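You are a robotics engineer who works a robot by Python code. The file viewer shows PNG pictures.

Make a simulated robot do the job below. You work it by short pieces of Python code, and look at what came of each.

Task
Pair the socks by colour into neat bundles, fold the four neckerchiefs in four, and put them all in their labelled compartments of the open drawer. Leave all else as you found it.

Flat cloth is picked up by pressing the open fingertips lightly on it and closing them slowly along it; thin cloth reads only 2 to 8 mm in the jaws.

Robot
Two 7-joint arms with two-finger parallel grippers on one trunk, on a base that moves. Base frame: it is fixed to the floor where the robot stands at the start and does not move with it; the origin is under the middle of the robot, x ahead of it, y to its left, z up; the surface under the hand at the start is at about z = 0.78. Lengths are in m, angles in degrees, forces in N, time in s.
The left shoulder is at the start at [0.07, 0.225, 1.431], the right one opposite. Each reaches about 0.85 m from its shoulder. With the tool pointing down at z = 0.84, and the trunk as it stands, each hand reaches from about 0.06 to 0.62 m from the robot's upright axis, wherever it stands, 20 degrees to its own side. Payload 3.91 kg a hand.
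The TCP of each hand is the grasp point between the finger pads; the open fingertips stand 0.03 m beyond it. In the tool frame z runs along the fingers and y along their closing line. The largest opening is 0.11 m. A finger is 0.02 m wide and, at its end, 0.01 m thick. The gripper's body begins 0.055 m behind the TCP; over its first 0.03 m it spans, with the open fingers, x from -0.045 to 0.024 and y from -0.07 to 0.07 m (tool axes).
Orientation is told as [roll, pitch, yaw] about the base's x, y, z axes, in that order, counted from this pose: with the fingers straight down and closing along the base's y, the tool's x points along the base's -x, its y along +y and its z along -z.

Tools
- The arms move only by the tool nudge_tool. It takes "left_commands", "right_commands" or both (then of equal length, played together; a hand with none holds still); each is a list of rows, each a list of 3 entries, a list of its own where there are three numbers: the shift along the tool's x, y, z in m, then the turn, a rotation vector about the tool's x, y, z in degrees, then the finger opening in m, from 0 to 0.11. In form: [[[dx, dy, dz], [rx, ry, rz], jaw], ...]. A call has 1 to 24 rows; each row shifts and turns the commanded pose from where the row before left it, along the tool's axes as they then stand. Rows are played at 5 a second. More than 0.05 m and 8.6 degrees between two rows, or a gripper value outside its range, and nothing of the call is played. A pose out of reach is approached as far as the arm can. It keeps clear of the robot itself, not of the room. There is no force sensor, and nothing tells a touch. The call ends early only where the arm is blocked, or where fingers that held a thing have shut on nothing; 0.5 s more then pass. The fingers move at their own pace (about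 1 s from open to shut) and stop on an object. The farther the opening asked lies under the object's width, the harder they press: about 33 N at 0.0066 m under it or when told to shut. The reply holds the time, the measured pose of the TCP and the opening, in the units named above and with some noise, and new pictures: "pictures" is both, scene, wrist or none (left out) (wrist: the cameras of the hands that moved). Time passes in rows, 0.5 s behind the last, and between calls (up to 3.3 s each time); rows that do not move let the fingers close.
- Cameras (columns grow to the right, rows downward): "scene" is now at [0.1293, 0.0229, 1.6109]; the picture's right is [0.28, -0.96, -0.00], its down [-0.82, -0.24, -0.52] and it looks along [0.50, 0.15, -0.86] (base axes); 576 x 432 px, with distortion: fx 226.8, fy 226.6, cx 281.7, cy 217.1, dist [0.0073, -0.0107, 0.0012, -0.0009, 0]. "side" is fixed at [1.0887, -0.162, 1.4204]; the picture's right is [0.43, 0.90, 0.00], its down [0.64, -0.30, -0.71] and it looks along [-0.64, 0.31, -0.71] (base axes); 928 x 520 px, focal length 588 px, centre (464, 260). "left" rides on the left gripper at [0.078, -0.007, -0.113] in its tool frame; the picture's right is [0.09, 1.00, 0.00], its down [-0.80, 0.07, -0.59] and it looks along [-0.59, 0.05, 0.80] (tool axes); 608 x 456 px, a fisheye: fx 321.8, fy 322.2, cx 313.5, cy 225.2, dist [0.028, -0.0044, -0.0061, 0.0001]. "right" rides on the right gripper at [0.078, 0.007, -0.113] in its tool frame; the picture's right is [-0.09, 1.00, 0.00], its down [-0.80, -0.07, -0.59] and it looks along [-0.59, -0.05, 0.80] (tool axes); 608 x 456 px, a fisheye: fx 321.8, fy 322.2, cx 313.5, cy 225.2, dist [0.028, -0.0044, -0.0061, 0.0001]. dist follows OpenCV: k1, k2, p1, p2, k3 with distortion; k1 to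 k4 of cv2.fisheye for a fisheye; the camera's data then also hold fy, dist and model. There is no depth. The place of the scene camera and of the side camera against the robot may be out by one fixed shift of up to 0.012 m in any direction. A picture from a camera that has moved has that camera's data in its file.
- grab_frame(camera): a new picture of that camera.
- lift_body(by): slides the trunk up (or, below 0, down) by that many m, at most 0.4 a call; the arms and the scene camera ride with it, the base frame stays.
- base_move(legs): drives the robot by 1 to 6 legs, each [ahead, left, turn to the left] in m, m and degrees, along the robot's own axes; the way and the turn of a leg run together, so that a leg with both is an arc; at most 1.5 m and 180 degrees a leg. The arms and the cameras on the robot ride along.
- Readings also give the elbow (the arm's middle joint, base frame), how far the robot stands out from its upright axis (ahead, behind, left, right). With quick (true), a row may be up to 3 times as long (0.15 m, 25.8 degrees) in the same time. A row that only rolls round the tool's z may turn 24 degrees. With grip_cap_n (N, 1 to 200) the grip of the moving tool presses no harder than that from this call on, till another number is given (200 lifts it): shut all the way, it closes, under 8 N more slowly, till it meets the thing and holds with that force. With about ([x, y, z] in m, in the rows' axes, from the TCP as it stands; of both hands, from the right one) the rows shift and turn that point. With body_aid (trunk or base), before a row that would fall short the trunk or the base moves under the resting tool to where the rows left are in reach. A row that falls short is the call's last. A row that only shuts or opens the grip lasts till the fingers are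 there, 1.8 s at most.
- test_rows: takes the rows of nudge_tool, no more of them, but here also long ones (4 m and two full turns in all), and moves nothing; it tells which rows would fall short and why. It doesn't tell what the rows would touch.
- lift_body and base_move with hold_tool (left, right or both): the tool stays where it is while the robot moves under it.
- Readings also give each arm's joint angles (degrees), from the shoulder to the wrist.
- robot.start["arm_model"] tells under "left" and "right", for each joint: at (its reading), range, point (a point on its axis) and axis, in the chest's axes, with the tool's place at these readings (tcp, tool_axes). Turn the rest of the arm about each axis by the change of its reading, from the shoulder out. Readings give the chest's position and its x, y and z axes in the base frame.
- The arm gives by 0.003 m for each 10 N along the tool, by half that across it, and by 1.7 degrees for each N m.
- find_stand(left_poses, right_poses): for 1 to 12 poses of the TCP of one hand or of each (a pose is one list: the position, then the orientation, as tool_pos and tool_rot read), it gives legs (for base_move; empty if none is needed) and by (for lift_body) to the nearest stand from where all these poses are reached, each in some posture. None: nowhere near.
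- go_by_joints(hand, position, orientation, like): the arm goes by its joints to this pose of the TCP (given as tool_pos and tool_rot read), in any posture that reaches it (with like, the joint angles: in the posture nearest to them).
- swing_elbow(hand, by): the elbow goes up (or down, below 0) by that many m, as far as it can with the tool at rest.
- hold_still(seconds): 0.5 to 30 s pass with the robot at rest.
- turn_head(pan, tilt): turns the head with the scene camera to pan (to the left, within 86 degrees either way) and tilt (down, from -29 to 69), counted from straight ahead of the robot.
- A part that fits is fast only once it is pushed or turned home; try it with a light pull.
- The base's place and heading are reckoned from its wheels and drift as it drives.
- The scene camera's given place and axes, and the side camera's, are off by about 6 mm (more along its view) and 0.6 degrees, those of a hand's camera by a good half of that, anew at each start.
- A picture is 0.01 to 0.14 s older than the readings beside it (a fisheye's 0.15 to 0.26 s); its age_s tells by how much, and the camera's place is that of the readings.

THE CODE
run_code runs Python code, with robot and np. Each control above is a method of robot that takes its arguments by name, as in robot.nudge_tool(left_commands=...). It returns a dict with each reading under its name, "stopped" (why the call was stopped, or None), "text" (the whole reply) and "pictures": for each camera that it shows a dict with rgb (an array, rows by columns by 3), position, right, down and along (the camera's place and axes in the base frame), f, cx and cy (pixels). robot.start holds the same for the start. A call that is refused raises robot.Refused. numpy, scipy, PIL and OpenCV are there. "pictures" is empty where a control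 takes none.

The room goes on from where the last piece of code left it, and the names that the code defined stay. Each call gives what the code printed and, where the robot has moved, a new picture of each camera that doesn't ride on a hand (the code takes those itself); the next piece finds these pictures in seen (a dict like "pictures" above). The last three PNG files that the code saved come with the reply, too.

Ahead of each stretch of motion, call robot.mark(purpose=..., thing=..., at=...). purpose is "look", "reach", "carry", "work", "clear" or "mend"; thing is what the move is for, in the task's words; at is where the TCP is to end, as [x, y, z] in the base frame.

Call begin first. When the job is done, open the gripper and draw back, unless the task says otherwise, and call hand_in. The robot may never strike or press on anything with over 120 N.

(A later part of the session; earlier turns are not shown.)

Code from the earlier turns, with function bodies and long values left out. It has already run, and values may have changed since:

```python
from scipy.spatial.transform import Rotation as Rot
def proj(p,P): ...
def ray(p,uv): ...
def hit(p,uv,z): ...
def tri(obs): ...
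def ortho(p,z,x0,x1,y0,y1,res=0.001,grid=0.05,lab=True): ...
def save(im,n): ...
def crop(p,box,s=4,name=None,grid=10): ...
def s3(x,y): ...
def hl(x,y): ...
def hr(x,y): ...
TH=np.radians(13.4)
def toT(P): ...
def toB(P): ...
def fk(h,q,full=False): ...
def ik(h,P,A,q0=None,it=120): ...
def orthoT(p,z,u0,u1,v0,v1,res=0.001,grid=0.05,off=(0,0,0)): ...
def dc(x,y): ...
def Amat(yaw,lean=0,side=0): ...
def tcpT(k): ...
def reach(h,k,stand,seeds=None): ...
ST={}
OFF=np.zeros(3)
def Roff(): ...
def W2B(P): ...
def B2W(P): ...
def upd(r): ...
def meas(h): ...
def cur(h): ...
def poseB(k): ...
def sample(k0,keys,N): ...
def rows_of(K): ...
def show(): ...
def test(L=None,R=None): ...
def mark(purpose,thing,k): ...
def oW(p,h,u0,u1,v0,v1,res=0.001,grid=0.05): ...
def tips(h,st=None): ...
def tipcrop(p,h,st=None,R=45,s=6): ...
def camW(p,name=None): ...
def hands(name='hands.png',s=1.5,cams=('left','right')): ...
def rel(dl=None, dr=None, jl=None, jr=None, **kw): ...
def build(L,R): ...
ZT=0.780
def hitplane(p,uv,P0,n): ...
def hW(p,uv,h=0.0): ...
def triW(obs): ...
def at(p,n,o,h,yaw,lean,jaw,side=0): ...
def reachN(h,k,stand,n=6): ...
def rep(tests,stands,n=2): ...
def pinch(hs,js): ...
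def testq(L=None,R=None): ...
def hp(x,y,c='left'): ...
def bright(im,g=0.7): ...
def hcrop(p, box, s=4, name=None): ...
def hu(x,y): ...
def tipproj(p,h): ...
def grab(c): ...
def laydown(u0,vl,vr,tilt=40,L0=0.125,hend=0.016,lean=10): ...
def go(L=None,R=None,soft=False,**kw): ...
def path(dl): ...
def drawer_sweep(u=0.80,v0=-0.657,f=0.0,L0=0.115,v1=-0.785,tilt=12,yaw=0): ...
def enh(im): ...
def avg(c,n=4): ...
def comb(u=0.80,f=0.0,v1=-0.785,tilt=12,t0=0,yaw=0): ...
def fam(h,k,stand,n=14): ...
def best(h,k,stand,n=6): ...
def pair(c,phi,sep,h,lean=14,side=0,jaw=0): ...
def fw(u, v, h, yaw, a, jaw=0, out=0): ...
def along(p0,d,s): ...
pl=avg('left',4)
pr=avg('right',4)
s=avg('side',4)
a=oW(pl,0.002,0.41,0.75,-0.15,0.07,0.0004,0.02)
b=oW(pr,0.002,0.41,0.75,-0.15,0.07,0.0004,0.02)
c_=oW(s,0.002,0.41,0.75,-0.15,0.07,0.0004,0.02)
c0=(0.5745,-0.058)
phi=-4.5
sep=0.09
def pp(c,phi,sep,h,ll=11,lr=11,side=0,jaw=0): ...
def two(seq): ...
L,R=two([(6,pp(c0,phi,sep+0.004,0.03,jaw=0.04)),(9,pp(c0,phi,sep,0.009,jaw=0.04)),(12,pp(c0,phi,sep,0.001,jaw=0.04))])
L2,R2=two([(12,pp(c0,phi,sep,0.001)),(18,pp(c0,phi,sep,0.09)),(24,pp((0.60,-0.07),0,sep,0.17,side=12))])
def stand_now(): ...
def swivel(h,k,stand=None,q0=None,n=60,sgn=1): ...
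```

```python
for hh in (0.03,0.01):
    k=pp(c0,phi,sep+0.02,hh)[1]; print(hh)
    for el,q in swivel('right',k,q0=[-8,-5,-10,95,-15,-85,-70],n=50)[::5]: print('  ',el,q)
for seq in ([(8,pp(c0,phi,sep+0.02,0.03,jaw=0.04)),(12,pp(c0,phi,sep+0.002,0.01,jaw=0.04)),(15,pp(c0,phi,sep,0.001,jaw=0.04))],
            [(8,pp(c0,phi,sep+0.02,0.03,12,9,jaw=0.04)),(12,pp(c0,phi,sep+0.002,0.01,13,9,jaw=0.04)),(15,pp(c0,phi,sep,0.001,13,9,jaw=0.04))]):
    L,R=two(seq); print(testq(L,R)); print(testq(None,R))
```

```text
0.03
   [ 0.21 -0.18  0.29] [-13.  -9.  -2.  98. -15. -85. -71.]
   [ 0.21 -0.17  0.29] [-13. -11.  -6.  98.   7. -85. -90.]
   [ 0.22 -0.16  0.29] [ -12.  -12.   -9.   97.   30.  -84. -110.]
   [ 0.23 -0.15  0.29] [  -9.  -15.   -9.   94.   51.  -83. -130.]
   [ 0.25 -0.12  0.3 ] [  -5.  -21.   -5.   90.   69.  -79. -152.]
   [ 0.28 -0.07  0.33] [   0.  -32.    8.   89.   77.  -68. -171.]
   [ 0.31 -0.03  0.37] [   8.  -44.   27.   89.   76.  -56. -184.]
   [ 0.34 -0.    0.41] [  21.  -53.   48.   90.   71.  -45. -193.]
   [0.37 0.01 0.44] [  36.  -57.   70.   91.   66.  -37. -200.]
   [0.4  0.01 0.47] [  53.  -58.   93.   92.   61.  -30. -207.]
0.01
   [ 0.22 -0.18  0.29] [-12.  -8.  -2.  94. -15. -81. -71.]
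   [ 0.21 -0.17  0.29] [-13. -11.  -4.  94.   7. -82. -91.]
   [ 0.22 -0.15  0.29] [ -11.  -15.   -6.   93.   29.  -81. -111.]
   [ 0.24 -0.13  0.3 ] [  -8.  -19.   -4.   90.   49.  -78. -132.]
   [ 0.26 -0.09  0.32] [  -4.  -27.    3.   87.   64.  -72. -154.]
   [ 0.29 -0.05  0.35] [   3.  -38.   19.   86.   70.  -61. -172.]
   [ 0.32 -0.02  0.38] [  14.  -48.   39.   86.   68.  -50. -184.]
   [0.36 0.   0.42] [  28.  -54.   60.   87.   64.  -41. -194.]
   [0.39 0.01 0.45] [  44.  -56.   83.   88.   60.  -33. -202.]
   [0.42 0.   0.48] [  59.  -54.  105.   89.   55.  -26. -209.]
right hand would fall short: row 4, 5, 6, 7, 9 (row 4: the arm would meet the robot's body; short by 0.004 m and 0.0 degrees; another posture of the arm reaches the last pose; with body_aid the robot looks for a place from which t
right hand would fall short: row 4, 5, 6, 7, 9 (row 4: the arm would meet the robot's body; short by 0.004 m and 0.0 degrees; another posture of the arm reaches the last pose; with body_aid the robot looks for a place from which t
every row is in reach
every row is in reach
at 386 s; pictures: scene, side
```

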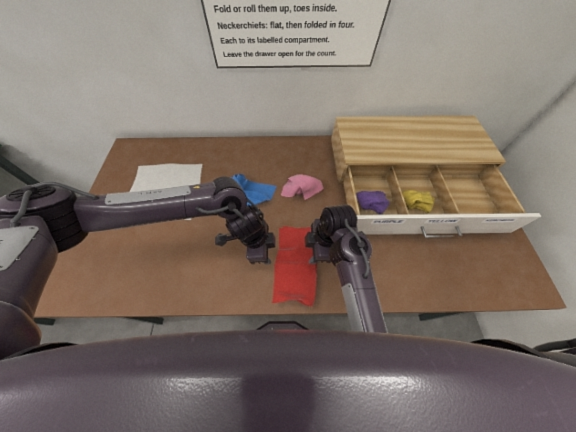

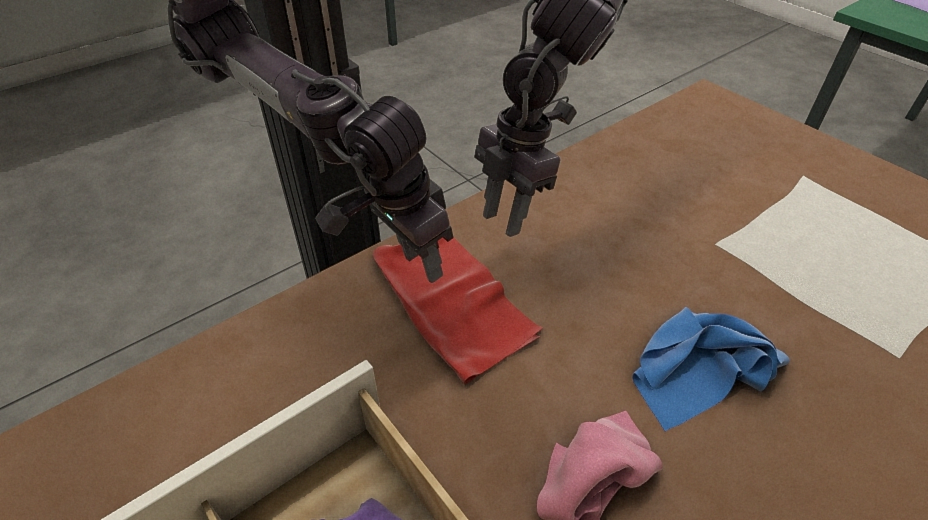

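```python
for hh,ln in ((0.03,9),(0.02,11)):
    k=pp(c0,phi,sep+0.01,hh,11,ln)[1]; print(hh)
    for el,q in swivel('right',k,q0=[-8,-5,-10,95,-15,-85,-70],n=60,sgn=-1)[::5]: print('  ',el,q)
```

```text
0.03
   [ 0.21 -0.19  0.29] [-12.  -7.  -6.  97. -13. -85. -68.]
   [ 0.23 -0.2   0.29] [-10.  -5.  -3.  96. -35. -84. -48.]
   [ 0.25 -0.22  0.28] [ -6.  -2.  -2.  93. -56. -82. -28.]
   [ 0.27 -0.25  0.28] [ -1.   4.  -7.  89. -73. -77.  -6.]
   [ 0.31 -0.3   0.3 ] [  6.  15. -21.  88. -78. -65.  12.]
   [ 0.35 -0.35  0.32] [ 16.  26. -39.  89. -74. -51.  25.]
   [ 0.39 -0.38  0.36] [ 28.  34. -59.  90. -68. -40.  35.]
   [ 0.43 -0.4   0.4 ] [ 43.  37. -80.  92. -61. -30.  44.]
   [ 0.47 -0.39  0.45] [  58.   37. -101.   93.  -53.  -21.   53.]
   [ 0.51 -0.37  0.49] [  73.   32. -121.   95.  -43.  -14.   63.]
   [ 0.54 -0.33  0.54] [  85.   22. -139.   96.  -30.   -7.   75.]
   [ 0.55 -0.27  0.58] [  93.    9. -156.   97.  -16.   -3.   87.]
0.02
   [ 0.21 -0.18  0.29] [-12.  -9.  -3.  96. -15. -83. -70.]
   [ 0.23 -0.2   0.29] [-10.  -6.  -1.  94. -36. -82. -50.]
   [ 0.25 -0.22  0.28] [ -6.  -2.  -2.  91. -56. -79. -29.]
   [ 0.27 -0.26  0.28] [ -1.   7.  -9.  88. -70. -72.  -7.]
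   [ 0.31 -0.32  0.3 ] [  7.  19. -24.  87. -73. -59.  10.]
   [ 0.35 -0.36  0.33] [ 17.  29. -43.  88. -69. -47.  23.]
   [ 0.39 -0.39  0.37] [ 30.  36. -63.  89. -63. -36.  33.]
   [ 0.43 -0.4   0.41] [ 45.  38. -84.  91. -56. -26.  43.]
   [ 0.47 -0.39  0.45] [  60.   37. -105.   92.  -47.  -18.   52.]
   [ 0.51 -0.37  0.5 ] [  74.   31. -125.   94.  -37.  -12.   63.]
   [ 0.54 -0.33  0.54] [  85.   21. -143.   95.  -24.   -6.   75.]
   [ 0.56 -0.26  0.58] [  92.    8. -160.   96.  -10.   -3.   88.]
at 386 s; pictures: none, as the robot has not moved
```

```python
mark('mend','red neckerchief',pp(c0,phi,sep,0.001)[1])
L,R=two([(8,pp(c0,phi,sep+0.012,0.03,12,9,jaw=0.04))])
print(testq(L,R))
go(L,R)
r=upd(robot.swing_elbow(hand='right',by=0.15)); print(r['text'][:400]); show()
```

```text
every row is in reach
   left off [-0.7  1.1  0. ] [ 0.2 -0.3 -0.3] w 0.0386
   right off [ 0.5 -0.4 -0. ] [0.1 0.1 0.1] w 0.0402
t: 391.2
left_tool_pos: [0.5629, 0.1335, 0.8395]
left_tool_rot: [-0.3, -11.7, -80.9]
left_width: 0.0386
left_joint angles: [58.6, 20.7, -99.5, 83.3, -54.9, -19.5, 51.2]
left_elbow: [0.415, 0.415, 1.21]
right_tool_pos: [0.5816, 0.0209, 0.8397]
right_tool_rot: [-0.1, -9.0, 98.9]
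right_width: 0.0402
right_joint angles: [18.7, 29.0, -43.7, 89.8, -73.1, -48.3, 27.6]
right_elbow: [0.427, -0.271, 1.112]

left uvh [ 0.5779 -0.0066  0.0301] ypr [-94.3  11.7  -0.3] w 0.0386 q [58.6, 20.7, -99.5, 83.3, -54.9, -19.5, 51.2]
right uvh [ 0.571  -0.1098  0.0301] ypr [85.5  9.  -0.1] w 0.0402 q [18.7, 29.0, -43.7, 89.8, -73.1, -48.3, 27.6]
t 391.2 base [ 0.185 -0.004] -0.3 chest z 1.3625 stopped None
at 391 s; pictures: scene, side
```

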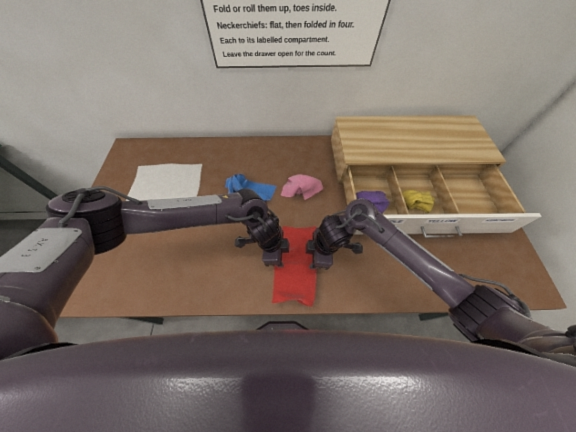

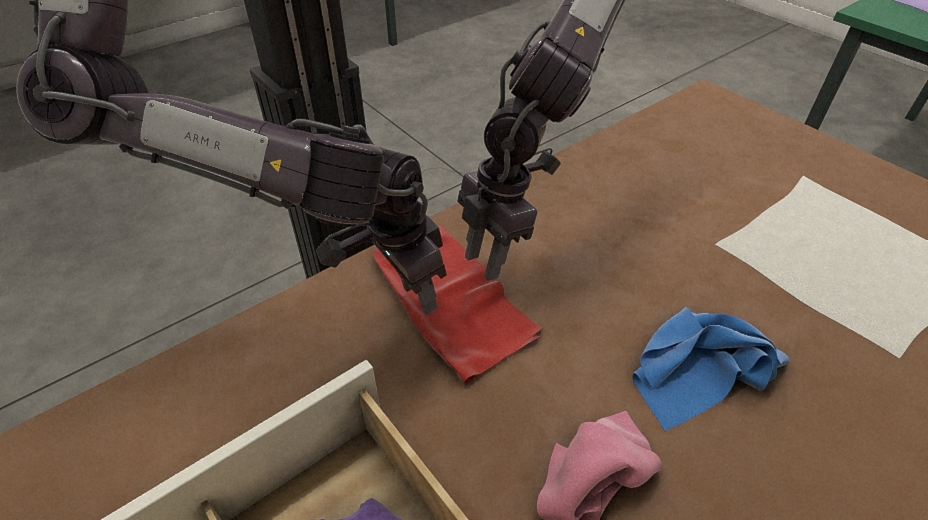

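```python
print(r['text'][-500:])
L2,R2=two([(4,pp(c0,phi,sep,0.001,11,10)),(12,pp(c0,phi,sep,0.10,11,10)),(18,pp((0.60,-0.08),0,sep,0.18,12,9,side=15)),(24,pp((0.64,-0.10),0,sep,0.27,12,9,side=35))])
print(testq(L2,R2))
L,R=two([(4,pp(c0,phi,sep,0.009,11,10,jaw=0.04)),(7,pp(c0,phi,sep,0.001,11,10,jaw=0.04))])
print(testq(L,R))
go(L,R)
P=hands('a.png',1.2)
pinch('lr',[0.03,0.02,0.012,0]); show()
P=hands('b.png',1.2)
```

```text
_tool_rot: [-0.1, -9.0, 98.9]
right_width: 0.0402
right_joint angles: [18.7, 29.0, -43.7, 89.8, -73.1, -48.3, 27.6]
right_elbow: [0.427, -0.271, 1.112]
right hand out of reach, approached as far as the arm can: row 1
trunk travel left (down, up): [-0.858, 0.082]
robot x, y, heading: [0.1809, 0.0392, 13.1]
stands out: [0.48, 0.26, 0.38, 0.44]
chest position: [0.1859, 0.0398, 1.3625]
chest axes: [[0.974, 0.2264, -0.0038], [-0.2264, 0.974, 0.0005], [0.0038, 0.0004, 1.0]]
head pan, tilt: [0.0, 59.9]
every row is in reach
every row is in reach
   left off [ 0.4 -0.3  2.5] [-0.3 -0.   0.3] w 0.0386
   right off [-0.1  0.3  2.1] [ 0.1 -0.  -0.1] w 0.0402
pinch 0.0049 0.0025 6.6
left uvh [ 0.5785 -0.0142  0.0037] ypr [-95.  11.   0.] w 0.0049 q [56.4, 17.1, -100.8, 77.1, -52.3, -19.4, 48.0]
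right uvh [ 0.5711 -0.1018  0.0031] ypr [85.8 10.1 -0.3] w 0.0025 q [17.9, 28.1, -45.9, 85.4, -64.9, -46.8, 20.5]
t 399.3 base [ 0.185 -0.004] -0.3 chest z 1.3626 stopped None
at 399 s; pictures: scene, side, a.png, b.png
```

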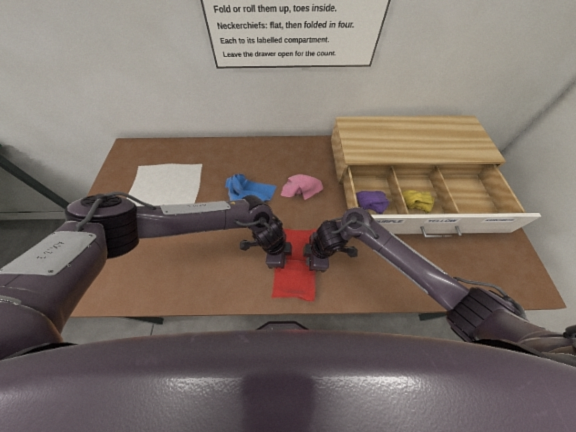

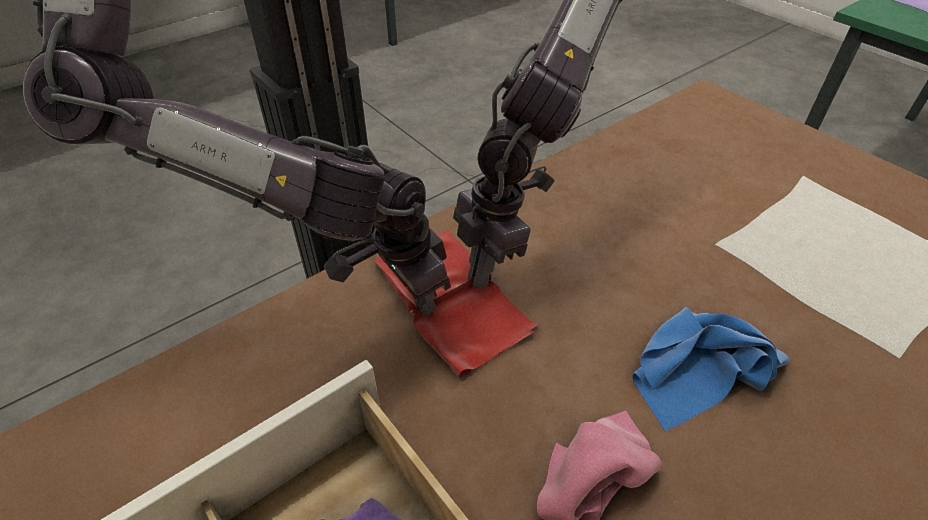

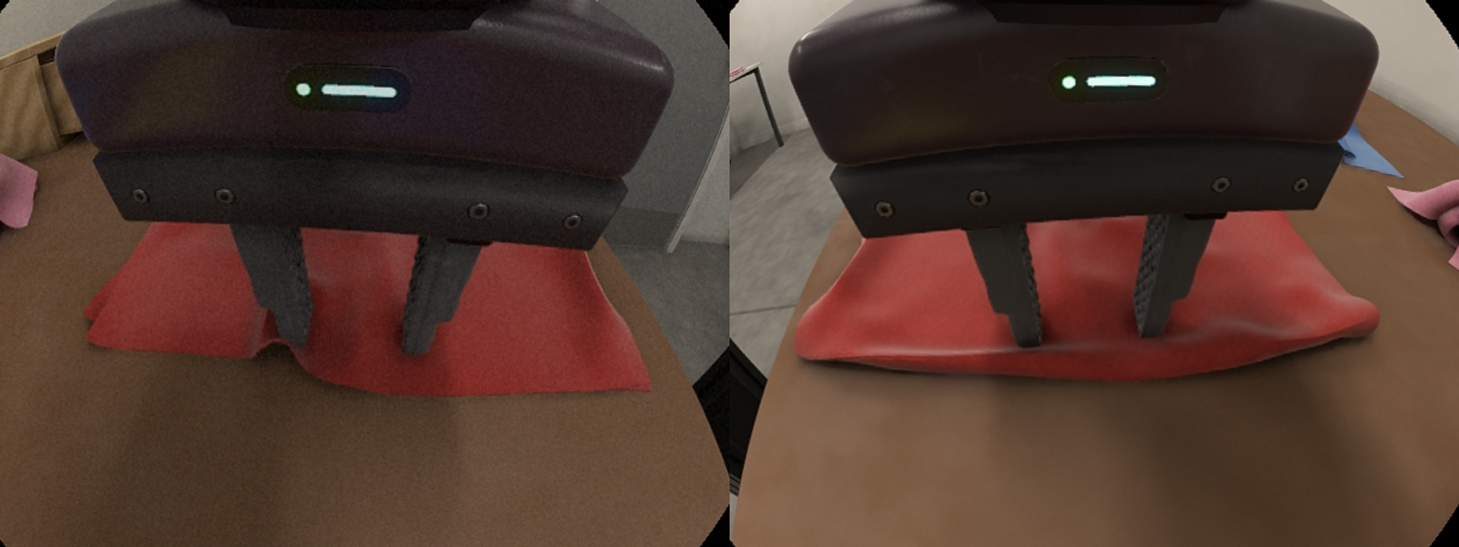

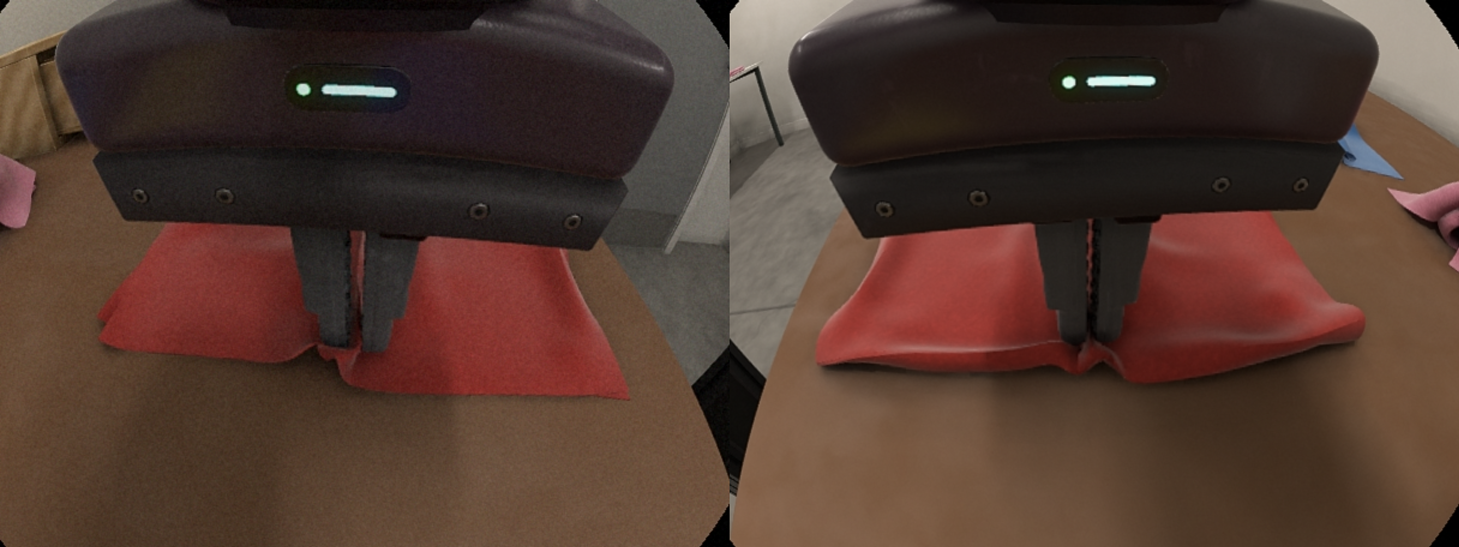

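```python
L,R=two([(3,pp(c0,phi,sep-0.001,0.015,11,10)),(11,pp(c0,phi,sep,0.10,11,10,side=3)),(18,pp((0.595,-0.07),-2,sep,0.18,11,10,side=15))])
print(testq(L,R))
go(L,R); show()
P=hands('a.png',1.3)
s=avg('side',3); save(bright(crop(s,(330,100,600,380),3.2,grid=10),0.6),'b.png')
```

```text
every row is in reach
   left off [-0.3  0.6 -0. ] [ 0.1  0.3 -0.1] w 0.0043
   right off [ 0.9 -0.8 -0.6] [-0.3 -0.2  0.3] w 0.0021
left uvh [ 0.5963 -0.0245  0.18  ] ypr [-91.9  11.3  14.9] w 0.0043 q [68.9, 24.2, -91.5, 108.4, -70.7, -34.2, 76.2]
right uvh [ 0.5944 -0.1158  0.1794] ypr [ 87.7   9.8 -14.7] w 0.0021 q [47.3, 46.4, -67.1, 118.8, -77.1, -38.9, 60.9]
t 403.3 base [ 0.185 -0.004] -0.3 chest z 1.3631 stopped None
at 404 s; pictures: scene, side, a.png, b.png
```

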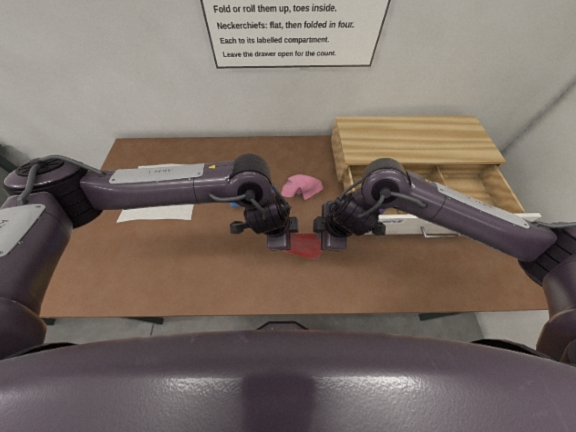

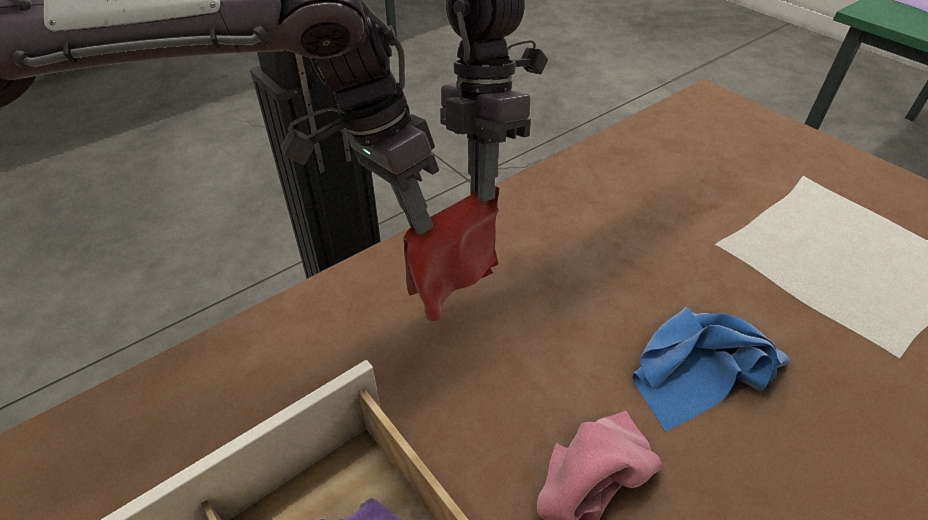

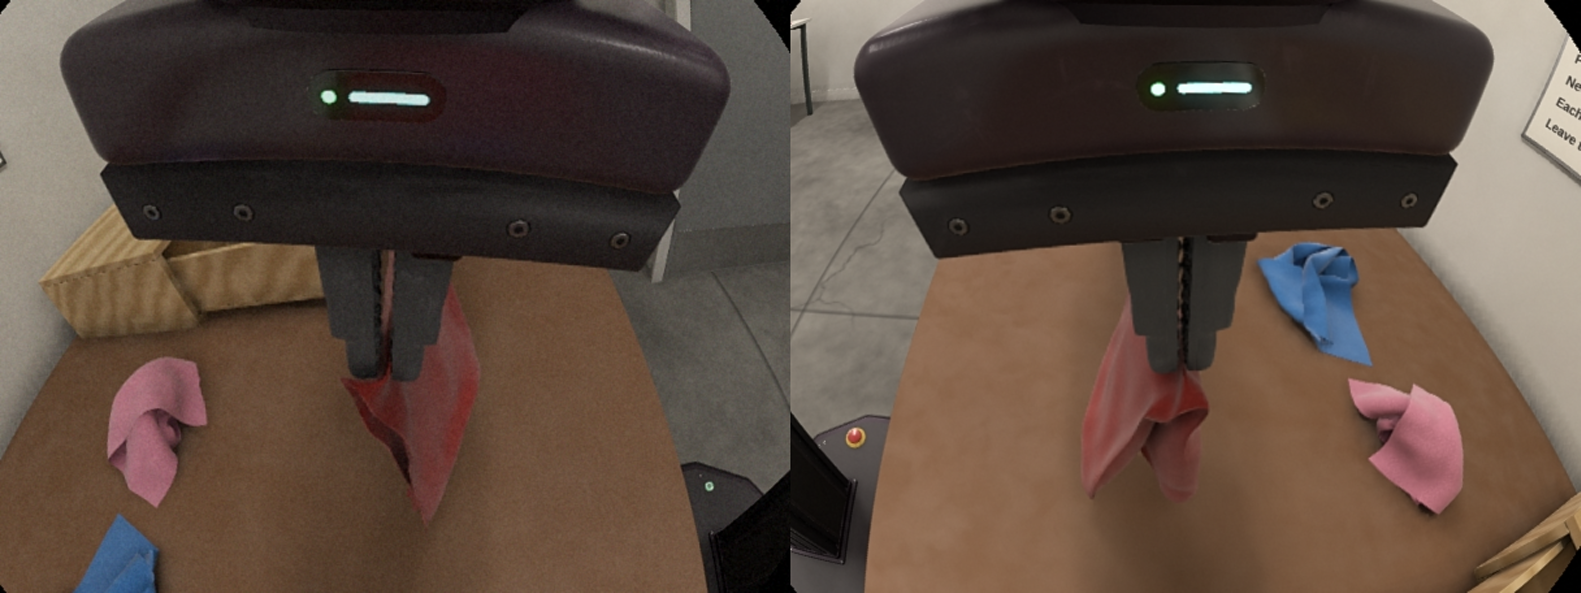

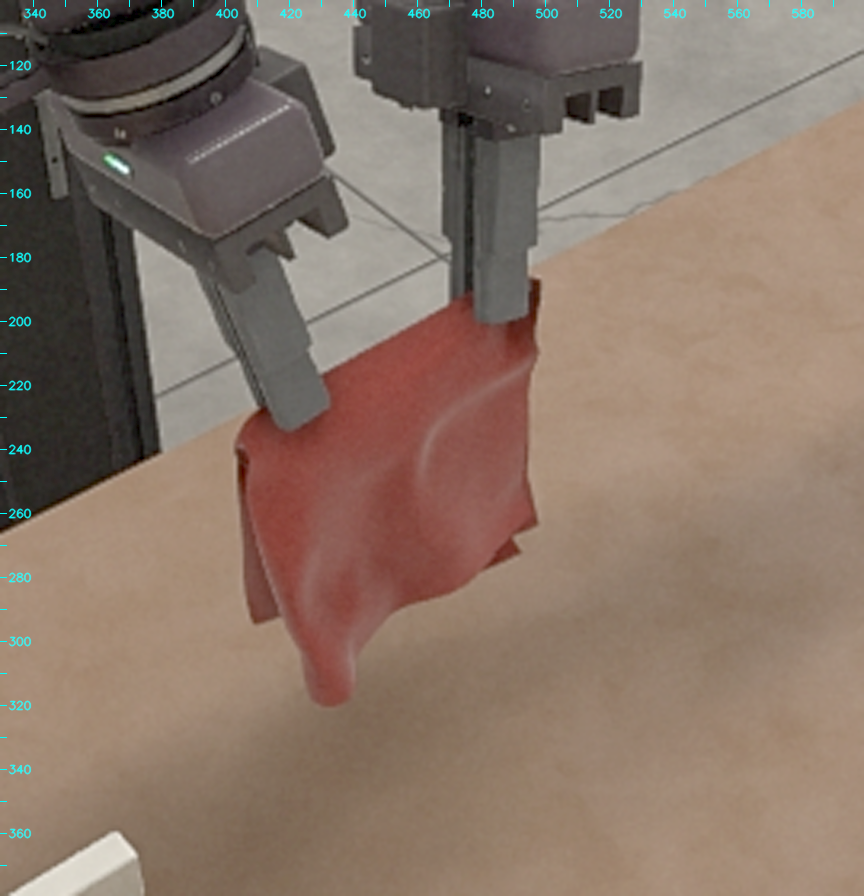

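```python
pl=avg('left',4); pr=avg('right',4)
a=hcrop(pl,(220,200,400,430),4); b=hcrop(pr,(200,200,380,430),4); save(np.hstack([a,b]),'a.png')
print('far fold corner',triW([(s,(433,320)),(pr,hu(300,385))]))
print('near fold corner',triW([(s,(409,294)),(pr,hu(231,382))]))
for uv in [(497,263),(492,273)]:
    for q in [(328,402),(314,369),(263,291.5)]: print(uv,q,triW([(s,uv),(pl,hu(*q))]))
```

```text
far fold corner (array([ 0.6246, -0.1349,  0.0505]), [0.0033, 0.0033])
near fold corner (array([ 0.5689, -0.1313,  0.0513]), [0.0053, 0.0053])
(497, 263) (328, 402) (array([ 0.5984, -0.0041,  0.0478]), [0.0011, 0.0011])
(497, 263) (314, 369) (array([ 0.6103, -0.0213,  0.0695]), [0.0032, 0.0032])
(497, 263) (263, 291.5) (array([ 0.6443, -0.0583,  0.1212]), [0.0065, 0.0065])
(492, 273) (328, 402) (array([ 0.5994, -0.0108,  0.032 ]), [0.0033, 0.0033])
(492, 273) (314, 369) (array([ 0.612 , -0.0288,  0.0554]), [0.0014, 0.0014])
(492, 273) (263, 291.5) (array([ 0.6477, -0.0672,  0.1113]), [0.0051, 0.0051])
at 404 s; pictures: a.png
```

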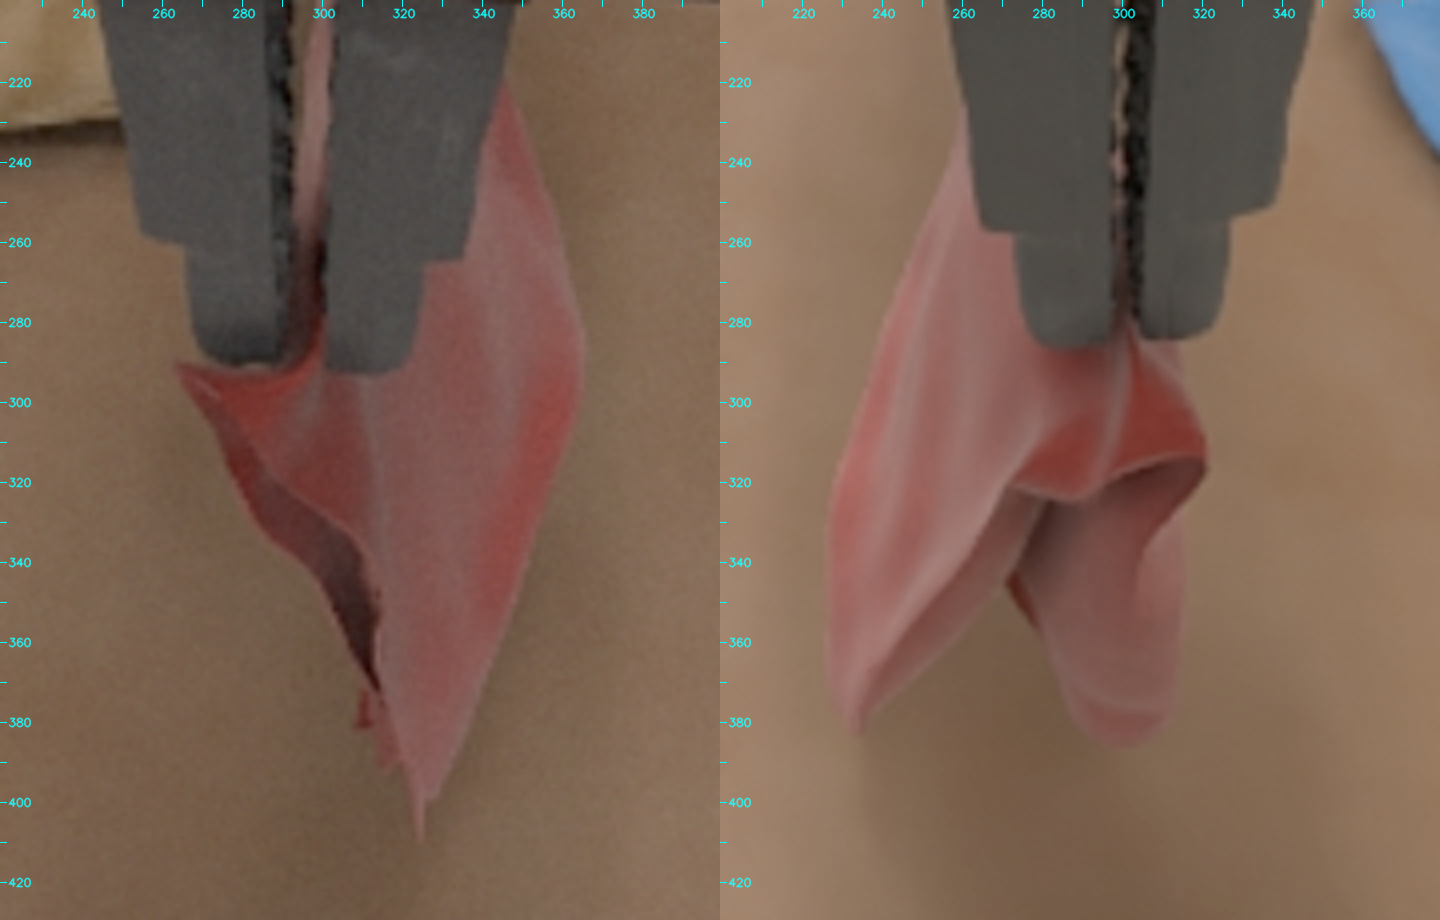

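```python
print(ST['stands out'],B2W(ST['right_elbow']))
mark('carry','red neckerchief',(0.835,-0.775,0.045,90,10,0,0))
r=upd(robot.base_move(legs=[[0.012,-0.58,0],[0.075,0,-7.5]])); print(r['stopped']); show(); print(ST['stands out'],B2W(ST['right_elbow']))
P=hands('a.png',1.3)
```

```text
[0.44, 0.26, 0.39, 0.5] [ 0.41982485 -0.43411184  1.22      ]
None
left uvh [ 0.6672 -0.6685  0.1792] ypr [-99.4  11.3  15.1] w 0.0043 q [68.8, 24.2, -91.5, 108.6, -70.6, -34.8, 76.7]
right uvh [ 0.6529 -0.7585  0.1792] ypr [ 79.9  10.  -14.6] w 0.0021 q [47.1, 46.6, -66.9, 119.0, -76.9, -38.8, 60.6]
t 409.3 base [ 0.266 -0.59 ] -8.4 chest z 1.363 stopped None
[0.44, 0.26, 0.39, 0.5] [ 0.43516994 -1.05147521  1.22      ]
at 410 s; pictures: scene, side, a.png
```

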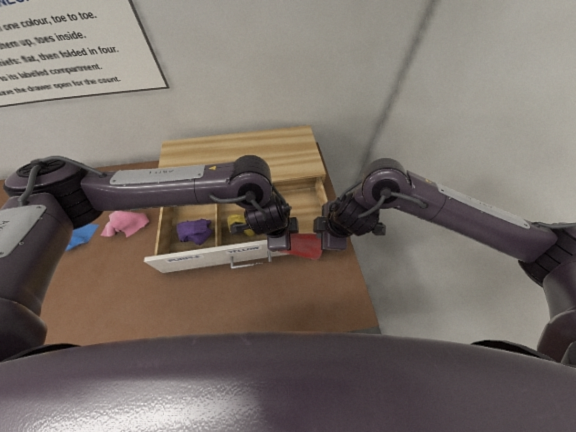

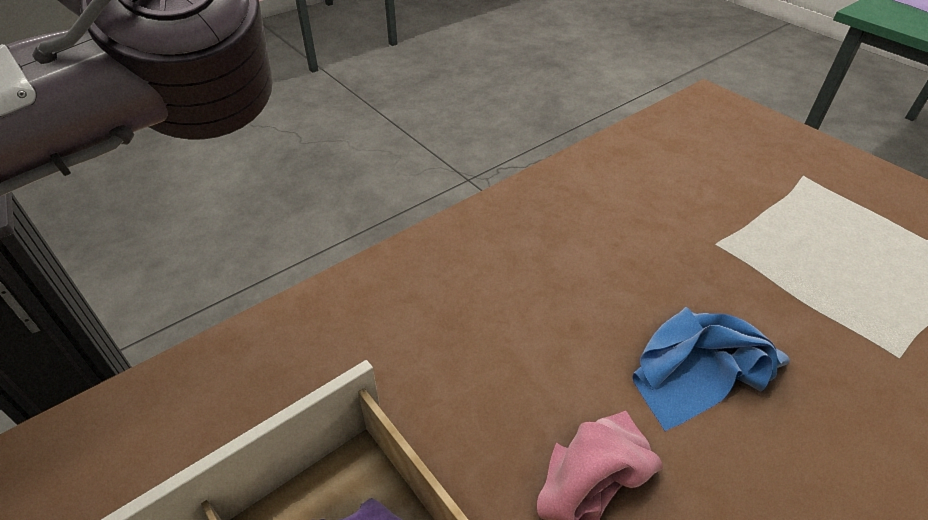

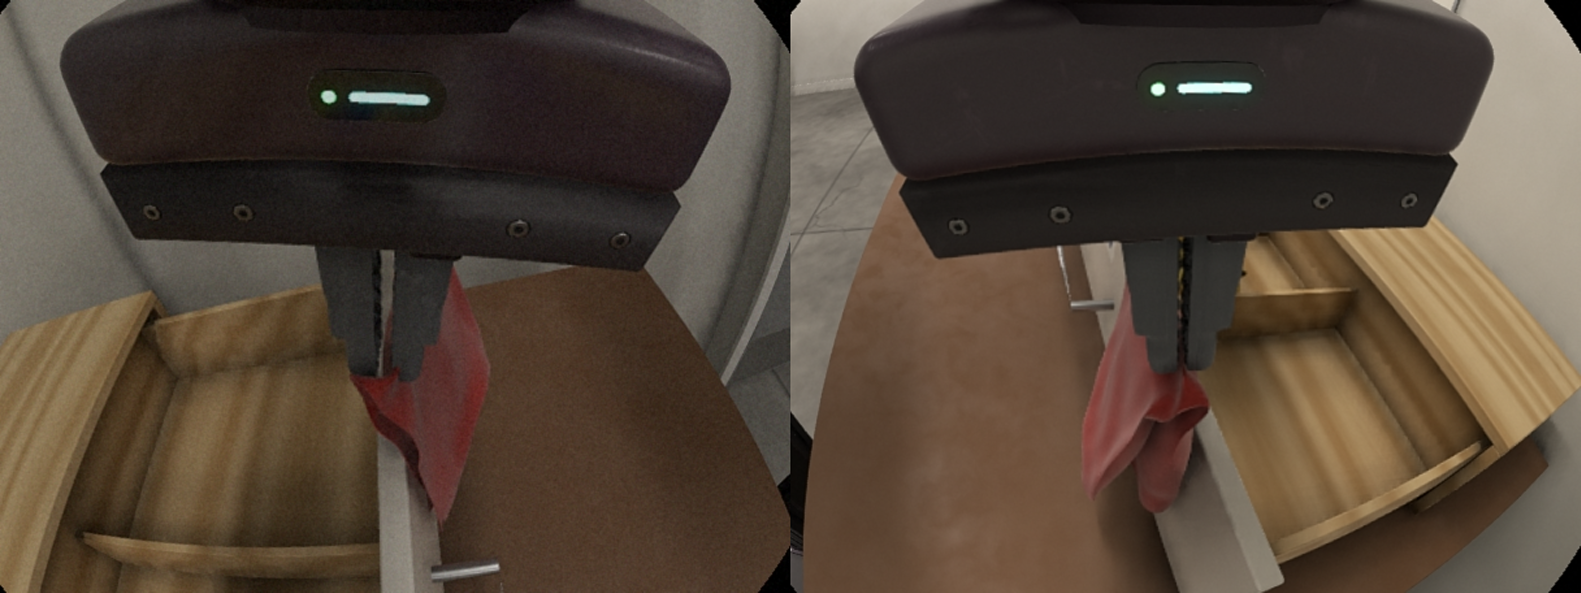

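```python
pl=avg('left',3); pr=avg('right',3)
a=oW(pl,0.022,0.64,0.96,-0.88,-0.58,0.0006,0.02); b=oW(pr,0.022,0.64,0.96,-0.88,-0.58,0.0006,0.02)
a2=oW(pl,0.130,0.64,0.96,-0.88,-0.58,0.0006,0.02); b2=oW(pr,0.130,0.64,0.96,-0.88,-0.58,0.0006,0.02)
save(bright(np.vstack([np.hstack([a,b]),np.hstack([a2,b2])])),'a.png')
def into(vc=-0.727,f=0.0,sep=0.09,uend=0.832,ll=12,lr=9):
    return two([(4,pp((0.70,vc+0.004),-3,sep,0.178,ll,lr,side=12)),(9,pp((0.745,vc),0,sep,0.158,ll,lr,side=6)),(14,pp((0.783,vc),0,sep,0.112+f*0.6,ll,lr,side=1)),(19,pp((0.812,vc),0,sep,0.072+f,ll,lr,side=0)),(24,pp((uend,vc),0,sep,0.05+f,ll,lr,side=0))])
L,R=into(); print(testq(L,R))
```

```text
every row is in reach
at 410 s; pictures: scene, side, a.png
```

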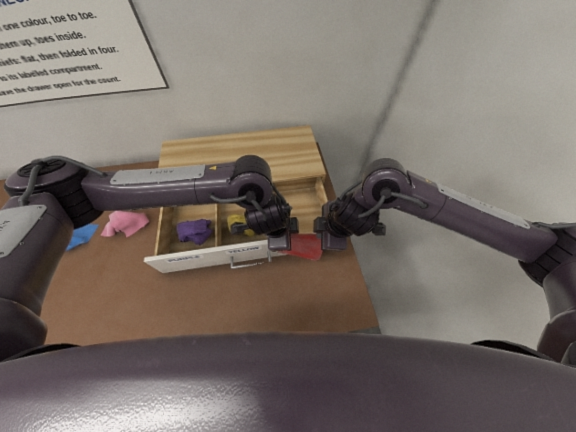

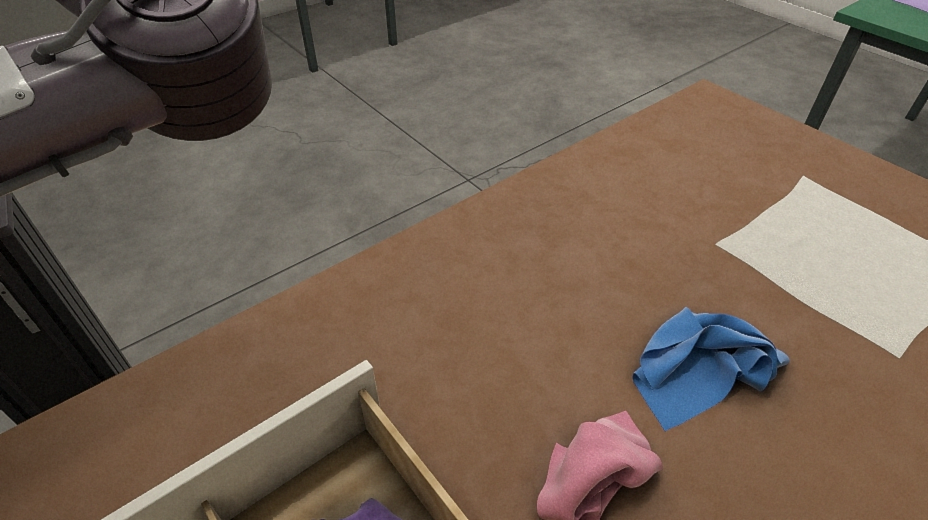

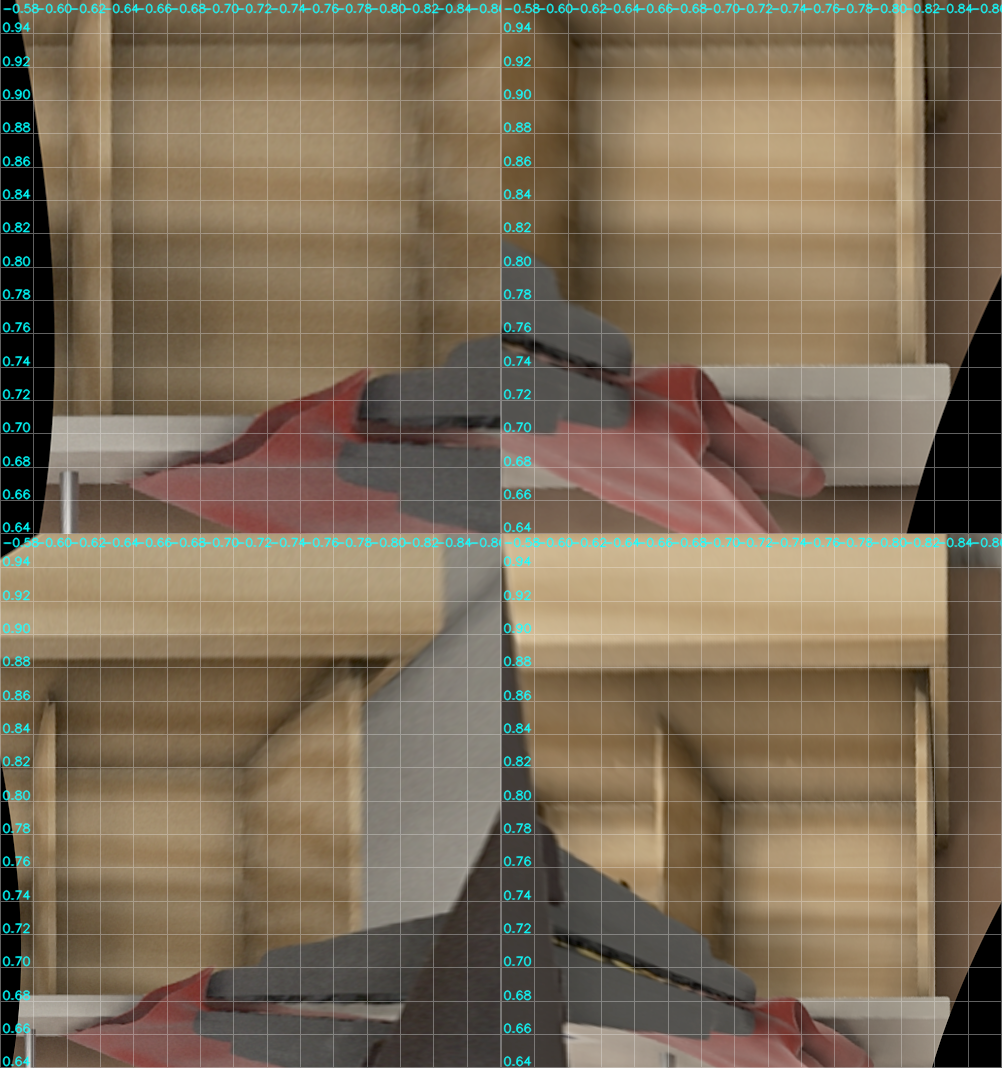

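```python
def into(vc=-0.727,f=0.0,sep=0.09,du=-0.008,ll=12,lr=9):
    return two([(4,pp((0.70+du,vc+0.004),-3,sep,0.178,ll,lr,side=12)),(9,pp((0.745+du,vc),0,sep,0.156,ll,lr,side=6)),(14,pp((0.782+du,vc),0,sep,0.11+f*0.6,ll,lr,side=1)),(19,pp((0.810+du,vc),0,sep,0.071+f,ll,lr,side=0)),(24,pp((0.829+du,vc),0,sep,0.05+f,ll,lr,side=0))])
L,R=into(); print(testq(L,R))
go(L,R); show(); print(ST['stands out'],B2W(ST['right_elbow']))
P=hands('a.png',1.5)
```

```text
every row is in reach
   left off [-0.6  0.5  0.7] [ 0.  -0.   0.3] w 0.0043
   right off [-0.1  1.2  0.7] [ 0.  -0.1 -0.1] w 0.0021
left uvh [ 0.8204 -0.6815  0.0507] ypr [-90.   12.    0.3] w 0.0043 q [64.6, 1.2, -93.5, 38.4, -58.6, -4.0, 42.3]
right uvh [ 0.8209 -0.7708  0.0507] ypr [90.   8.9 -0.1] w 0.0021 q [63.8, 9.6, -86.3, 35.5, -65.5, -5.4, 13.7]
t 415.9 base [ 0.266 -0.59 ] -8.4 chest z 1.3629 stopped None
[0.64, 0.26, 0.28, 0.32] [ 0.56147028 -0.89241477  1.232     ]
at 416 s; pictures: scene, side, a.png
```

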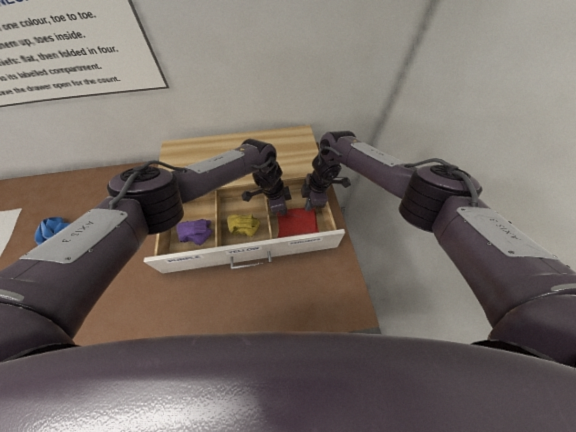

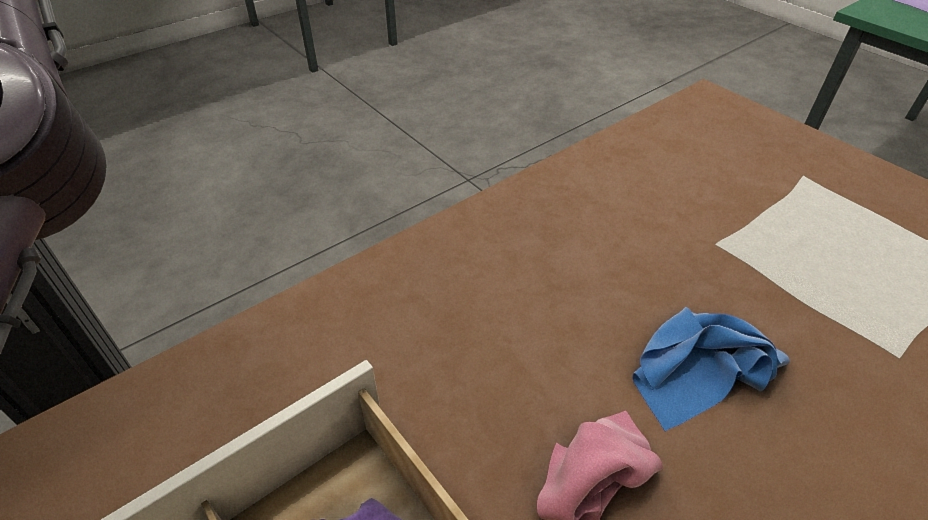

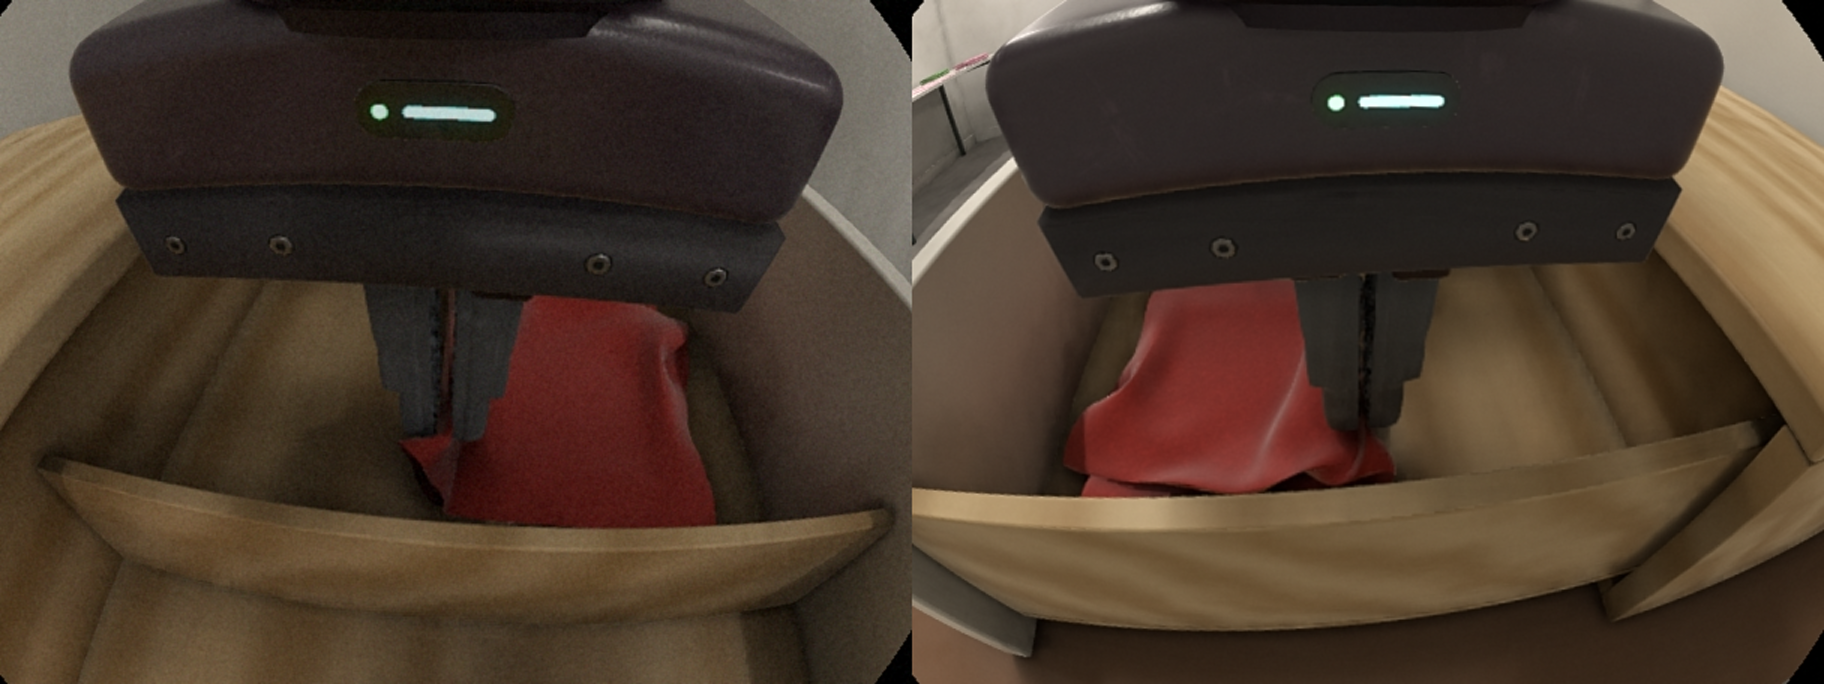

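```python
mark('clear','red neckerchief',(0.76,-0.78,0.17,90,9,0,0.04))
vc=-0.727
L,R=two([(1,pp((0.821,vc),0,sep,0.05,12,9,jaw=0.012)),(4,pp((0.822,vc),0,sep,0.052,12,9,jaw=0.036)),(8,pp((0.826,vc),0,sep+0.004,0.085,12,9,jaw=0.04)),(15,pp((0.775,vc),0,sep+0.02,0.165,10,7,side=4,jaw=0.04))])
print(testq(L,R)); go(L,R); show()
pl=avg('left',3); pr=avg('right',3)
a=hcrop(pl,(140,170,480,450),2.6); b=hcrop(pr,(140,170,480,450),2.6); save(np.hstack([a,b]),'a.png')
a=oW(pl,0.026,0.67,0.91,-0.85,-0.61,0.0004,0.02); b=oW(pr,0.026,0.67,0.91,-0.85,-0.61,0.0004,0.02); save(bright(np.hstack([a,b])),'b.png')
```

```text
every row is in reach
   left off [ 1.1 -0.2 -0.6] [ 0.   0.1 -0.4] w 0.0403
   right off [-0.4  0.1 -0.3] [0.  0.1 0.4] w 0.04
left uvh [ 0.7761 -0.6722  0.1644] ypr [-90.   10.1   3.6] w 0.0403 q [72.1, 16.2, -87.7, 76.2, -71.8, -15.3, 64.1]
right uvh [ 0.7746 -0.7819  0.1647] ypr [90.   7.1 -3.6] w 0.04 q [71.5, 31.0, -85.0, 79.3, -74.8, -11.5, 37.0]
t 420.7 base [ 0.266 -0.59 ] -8.4 chest z 1.362 stopped None
at 421 s; pictures: scene, side, a.png, b.png
```

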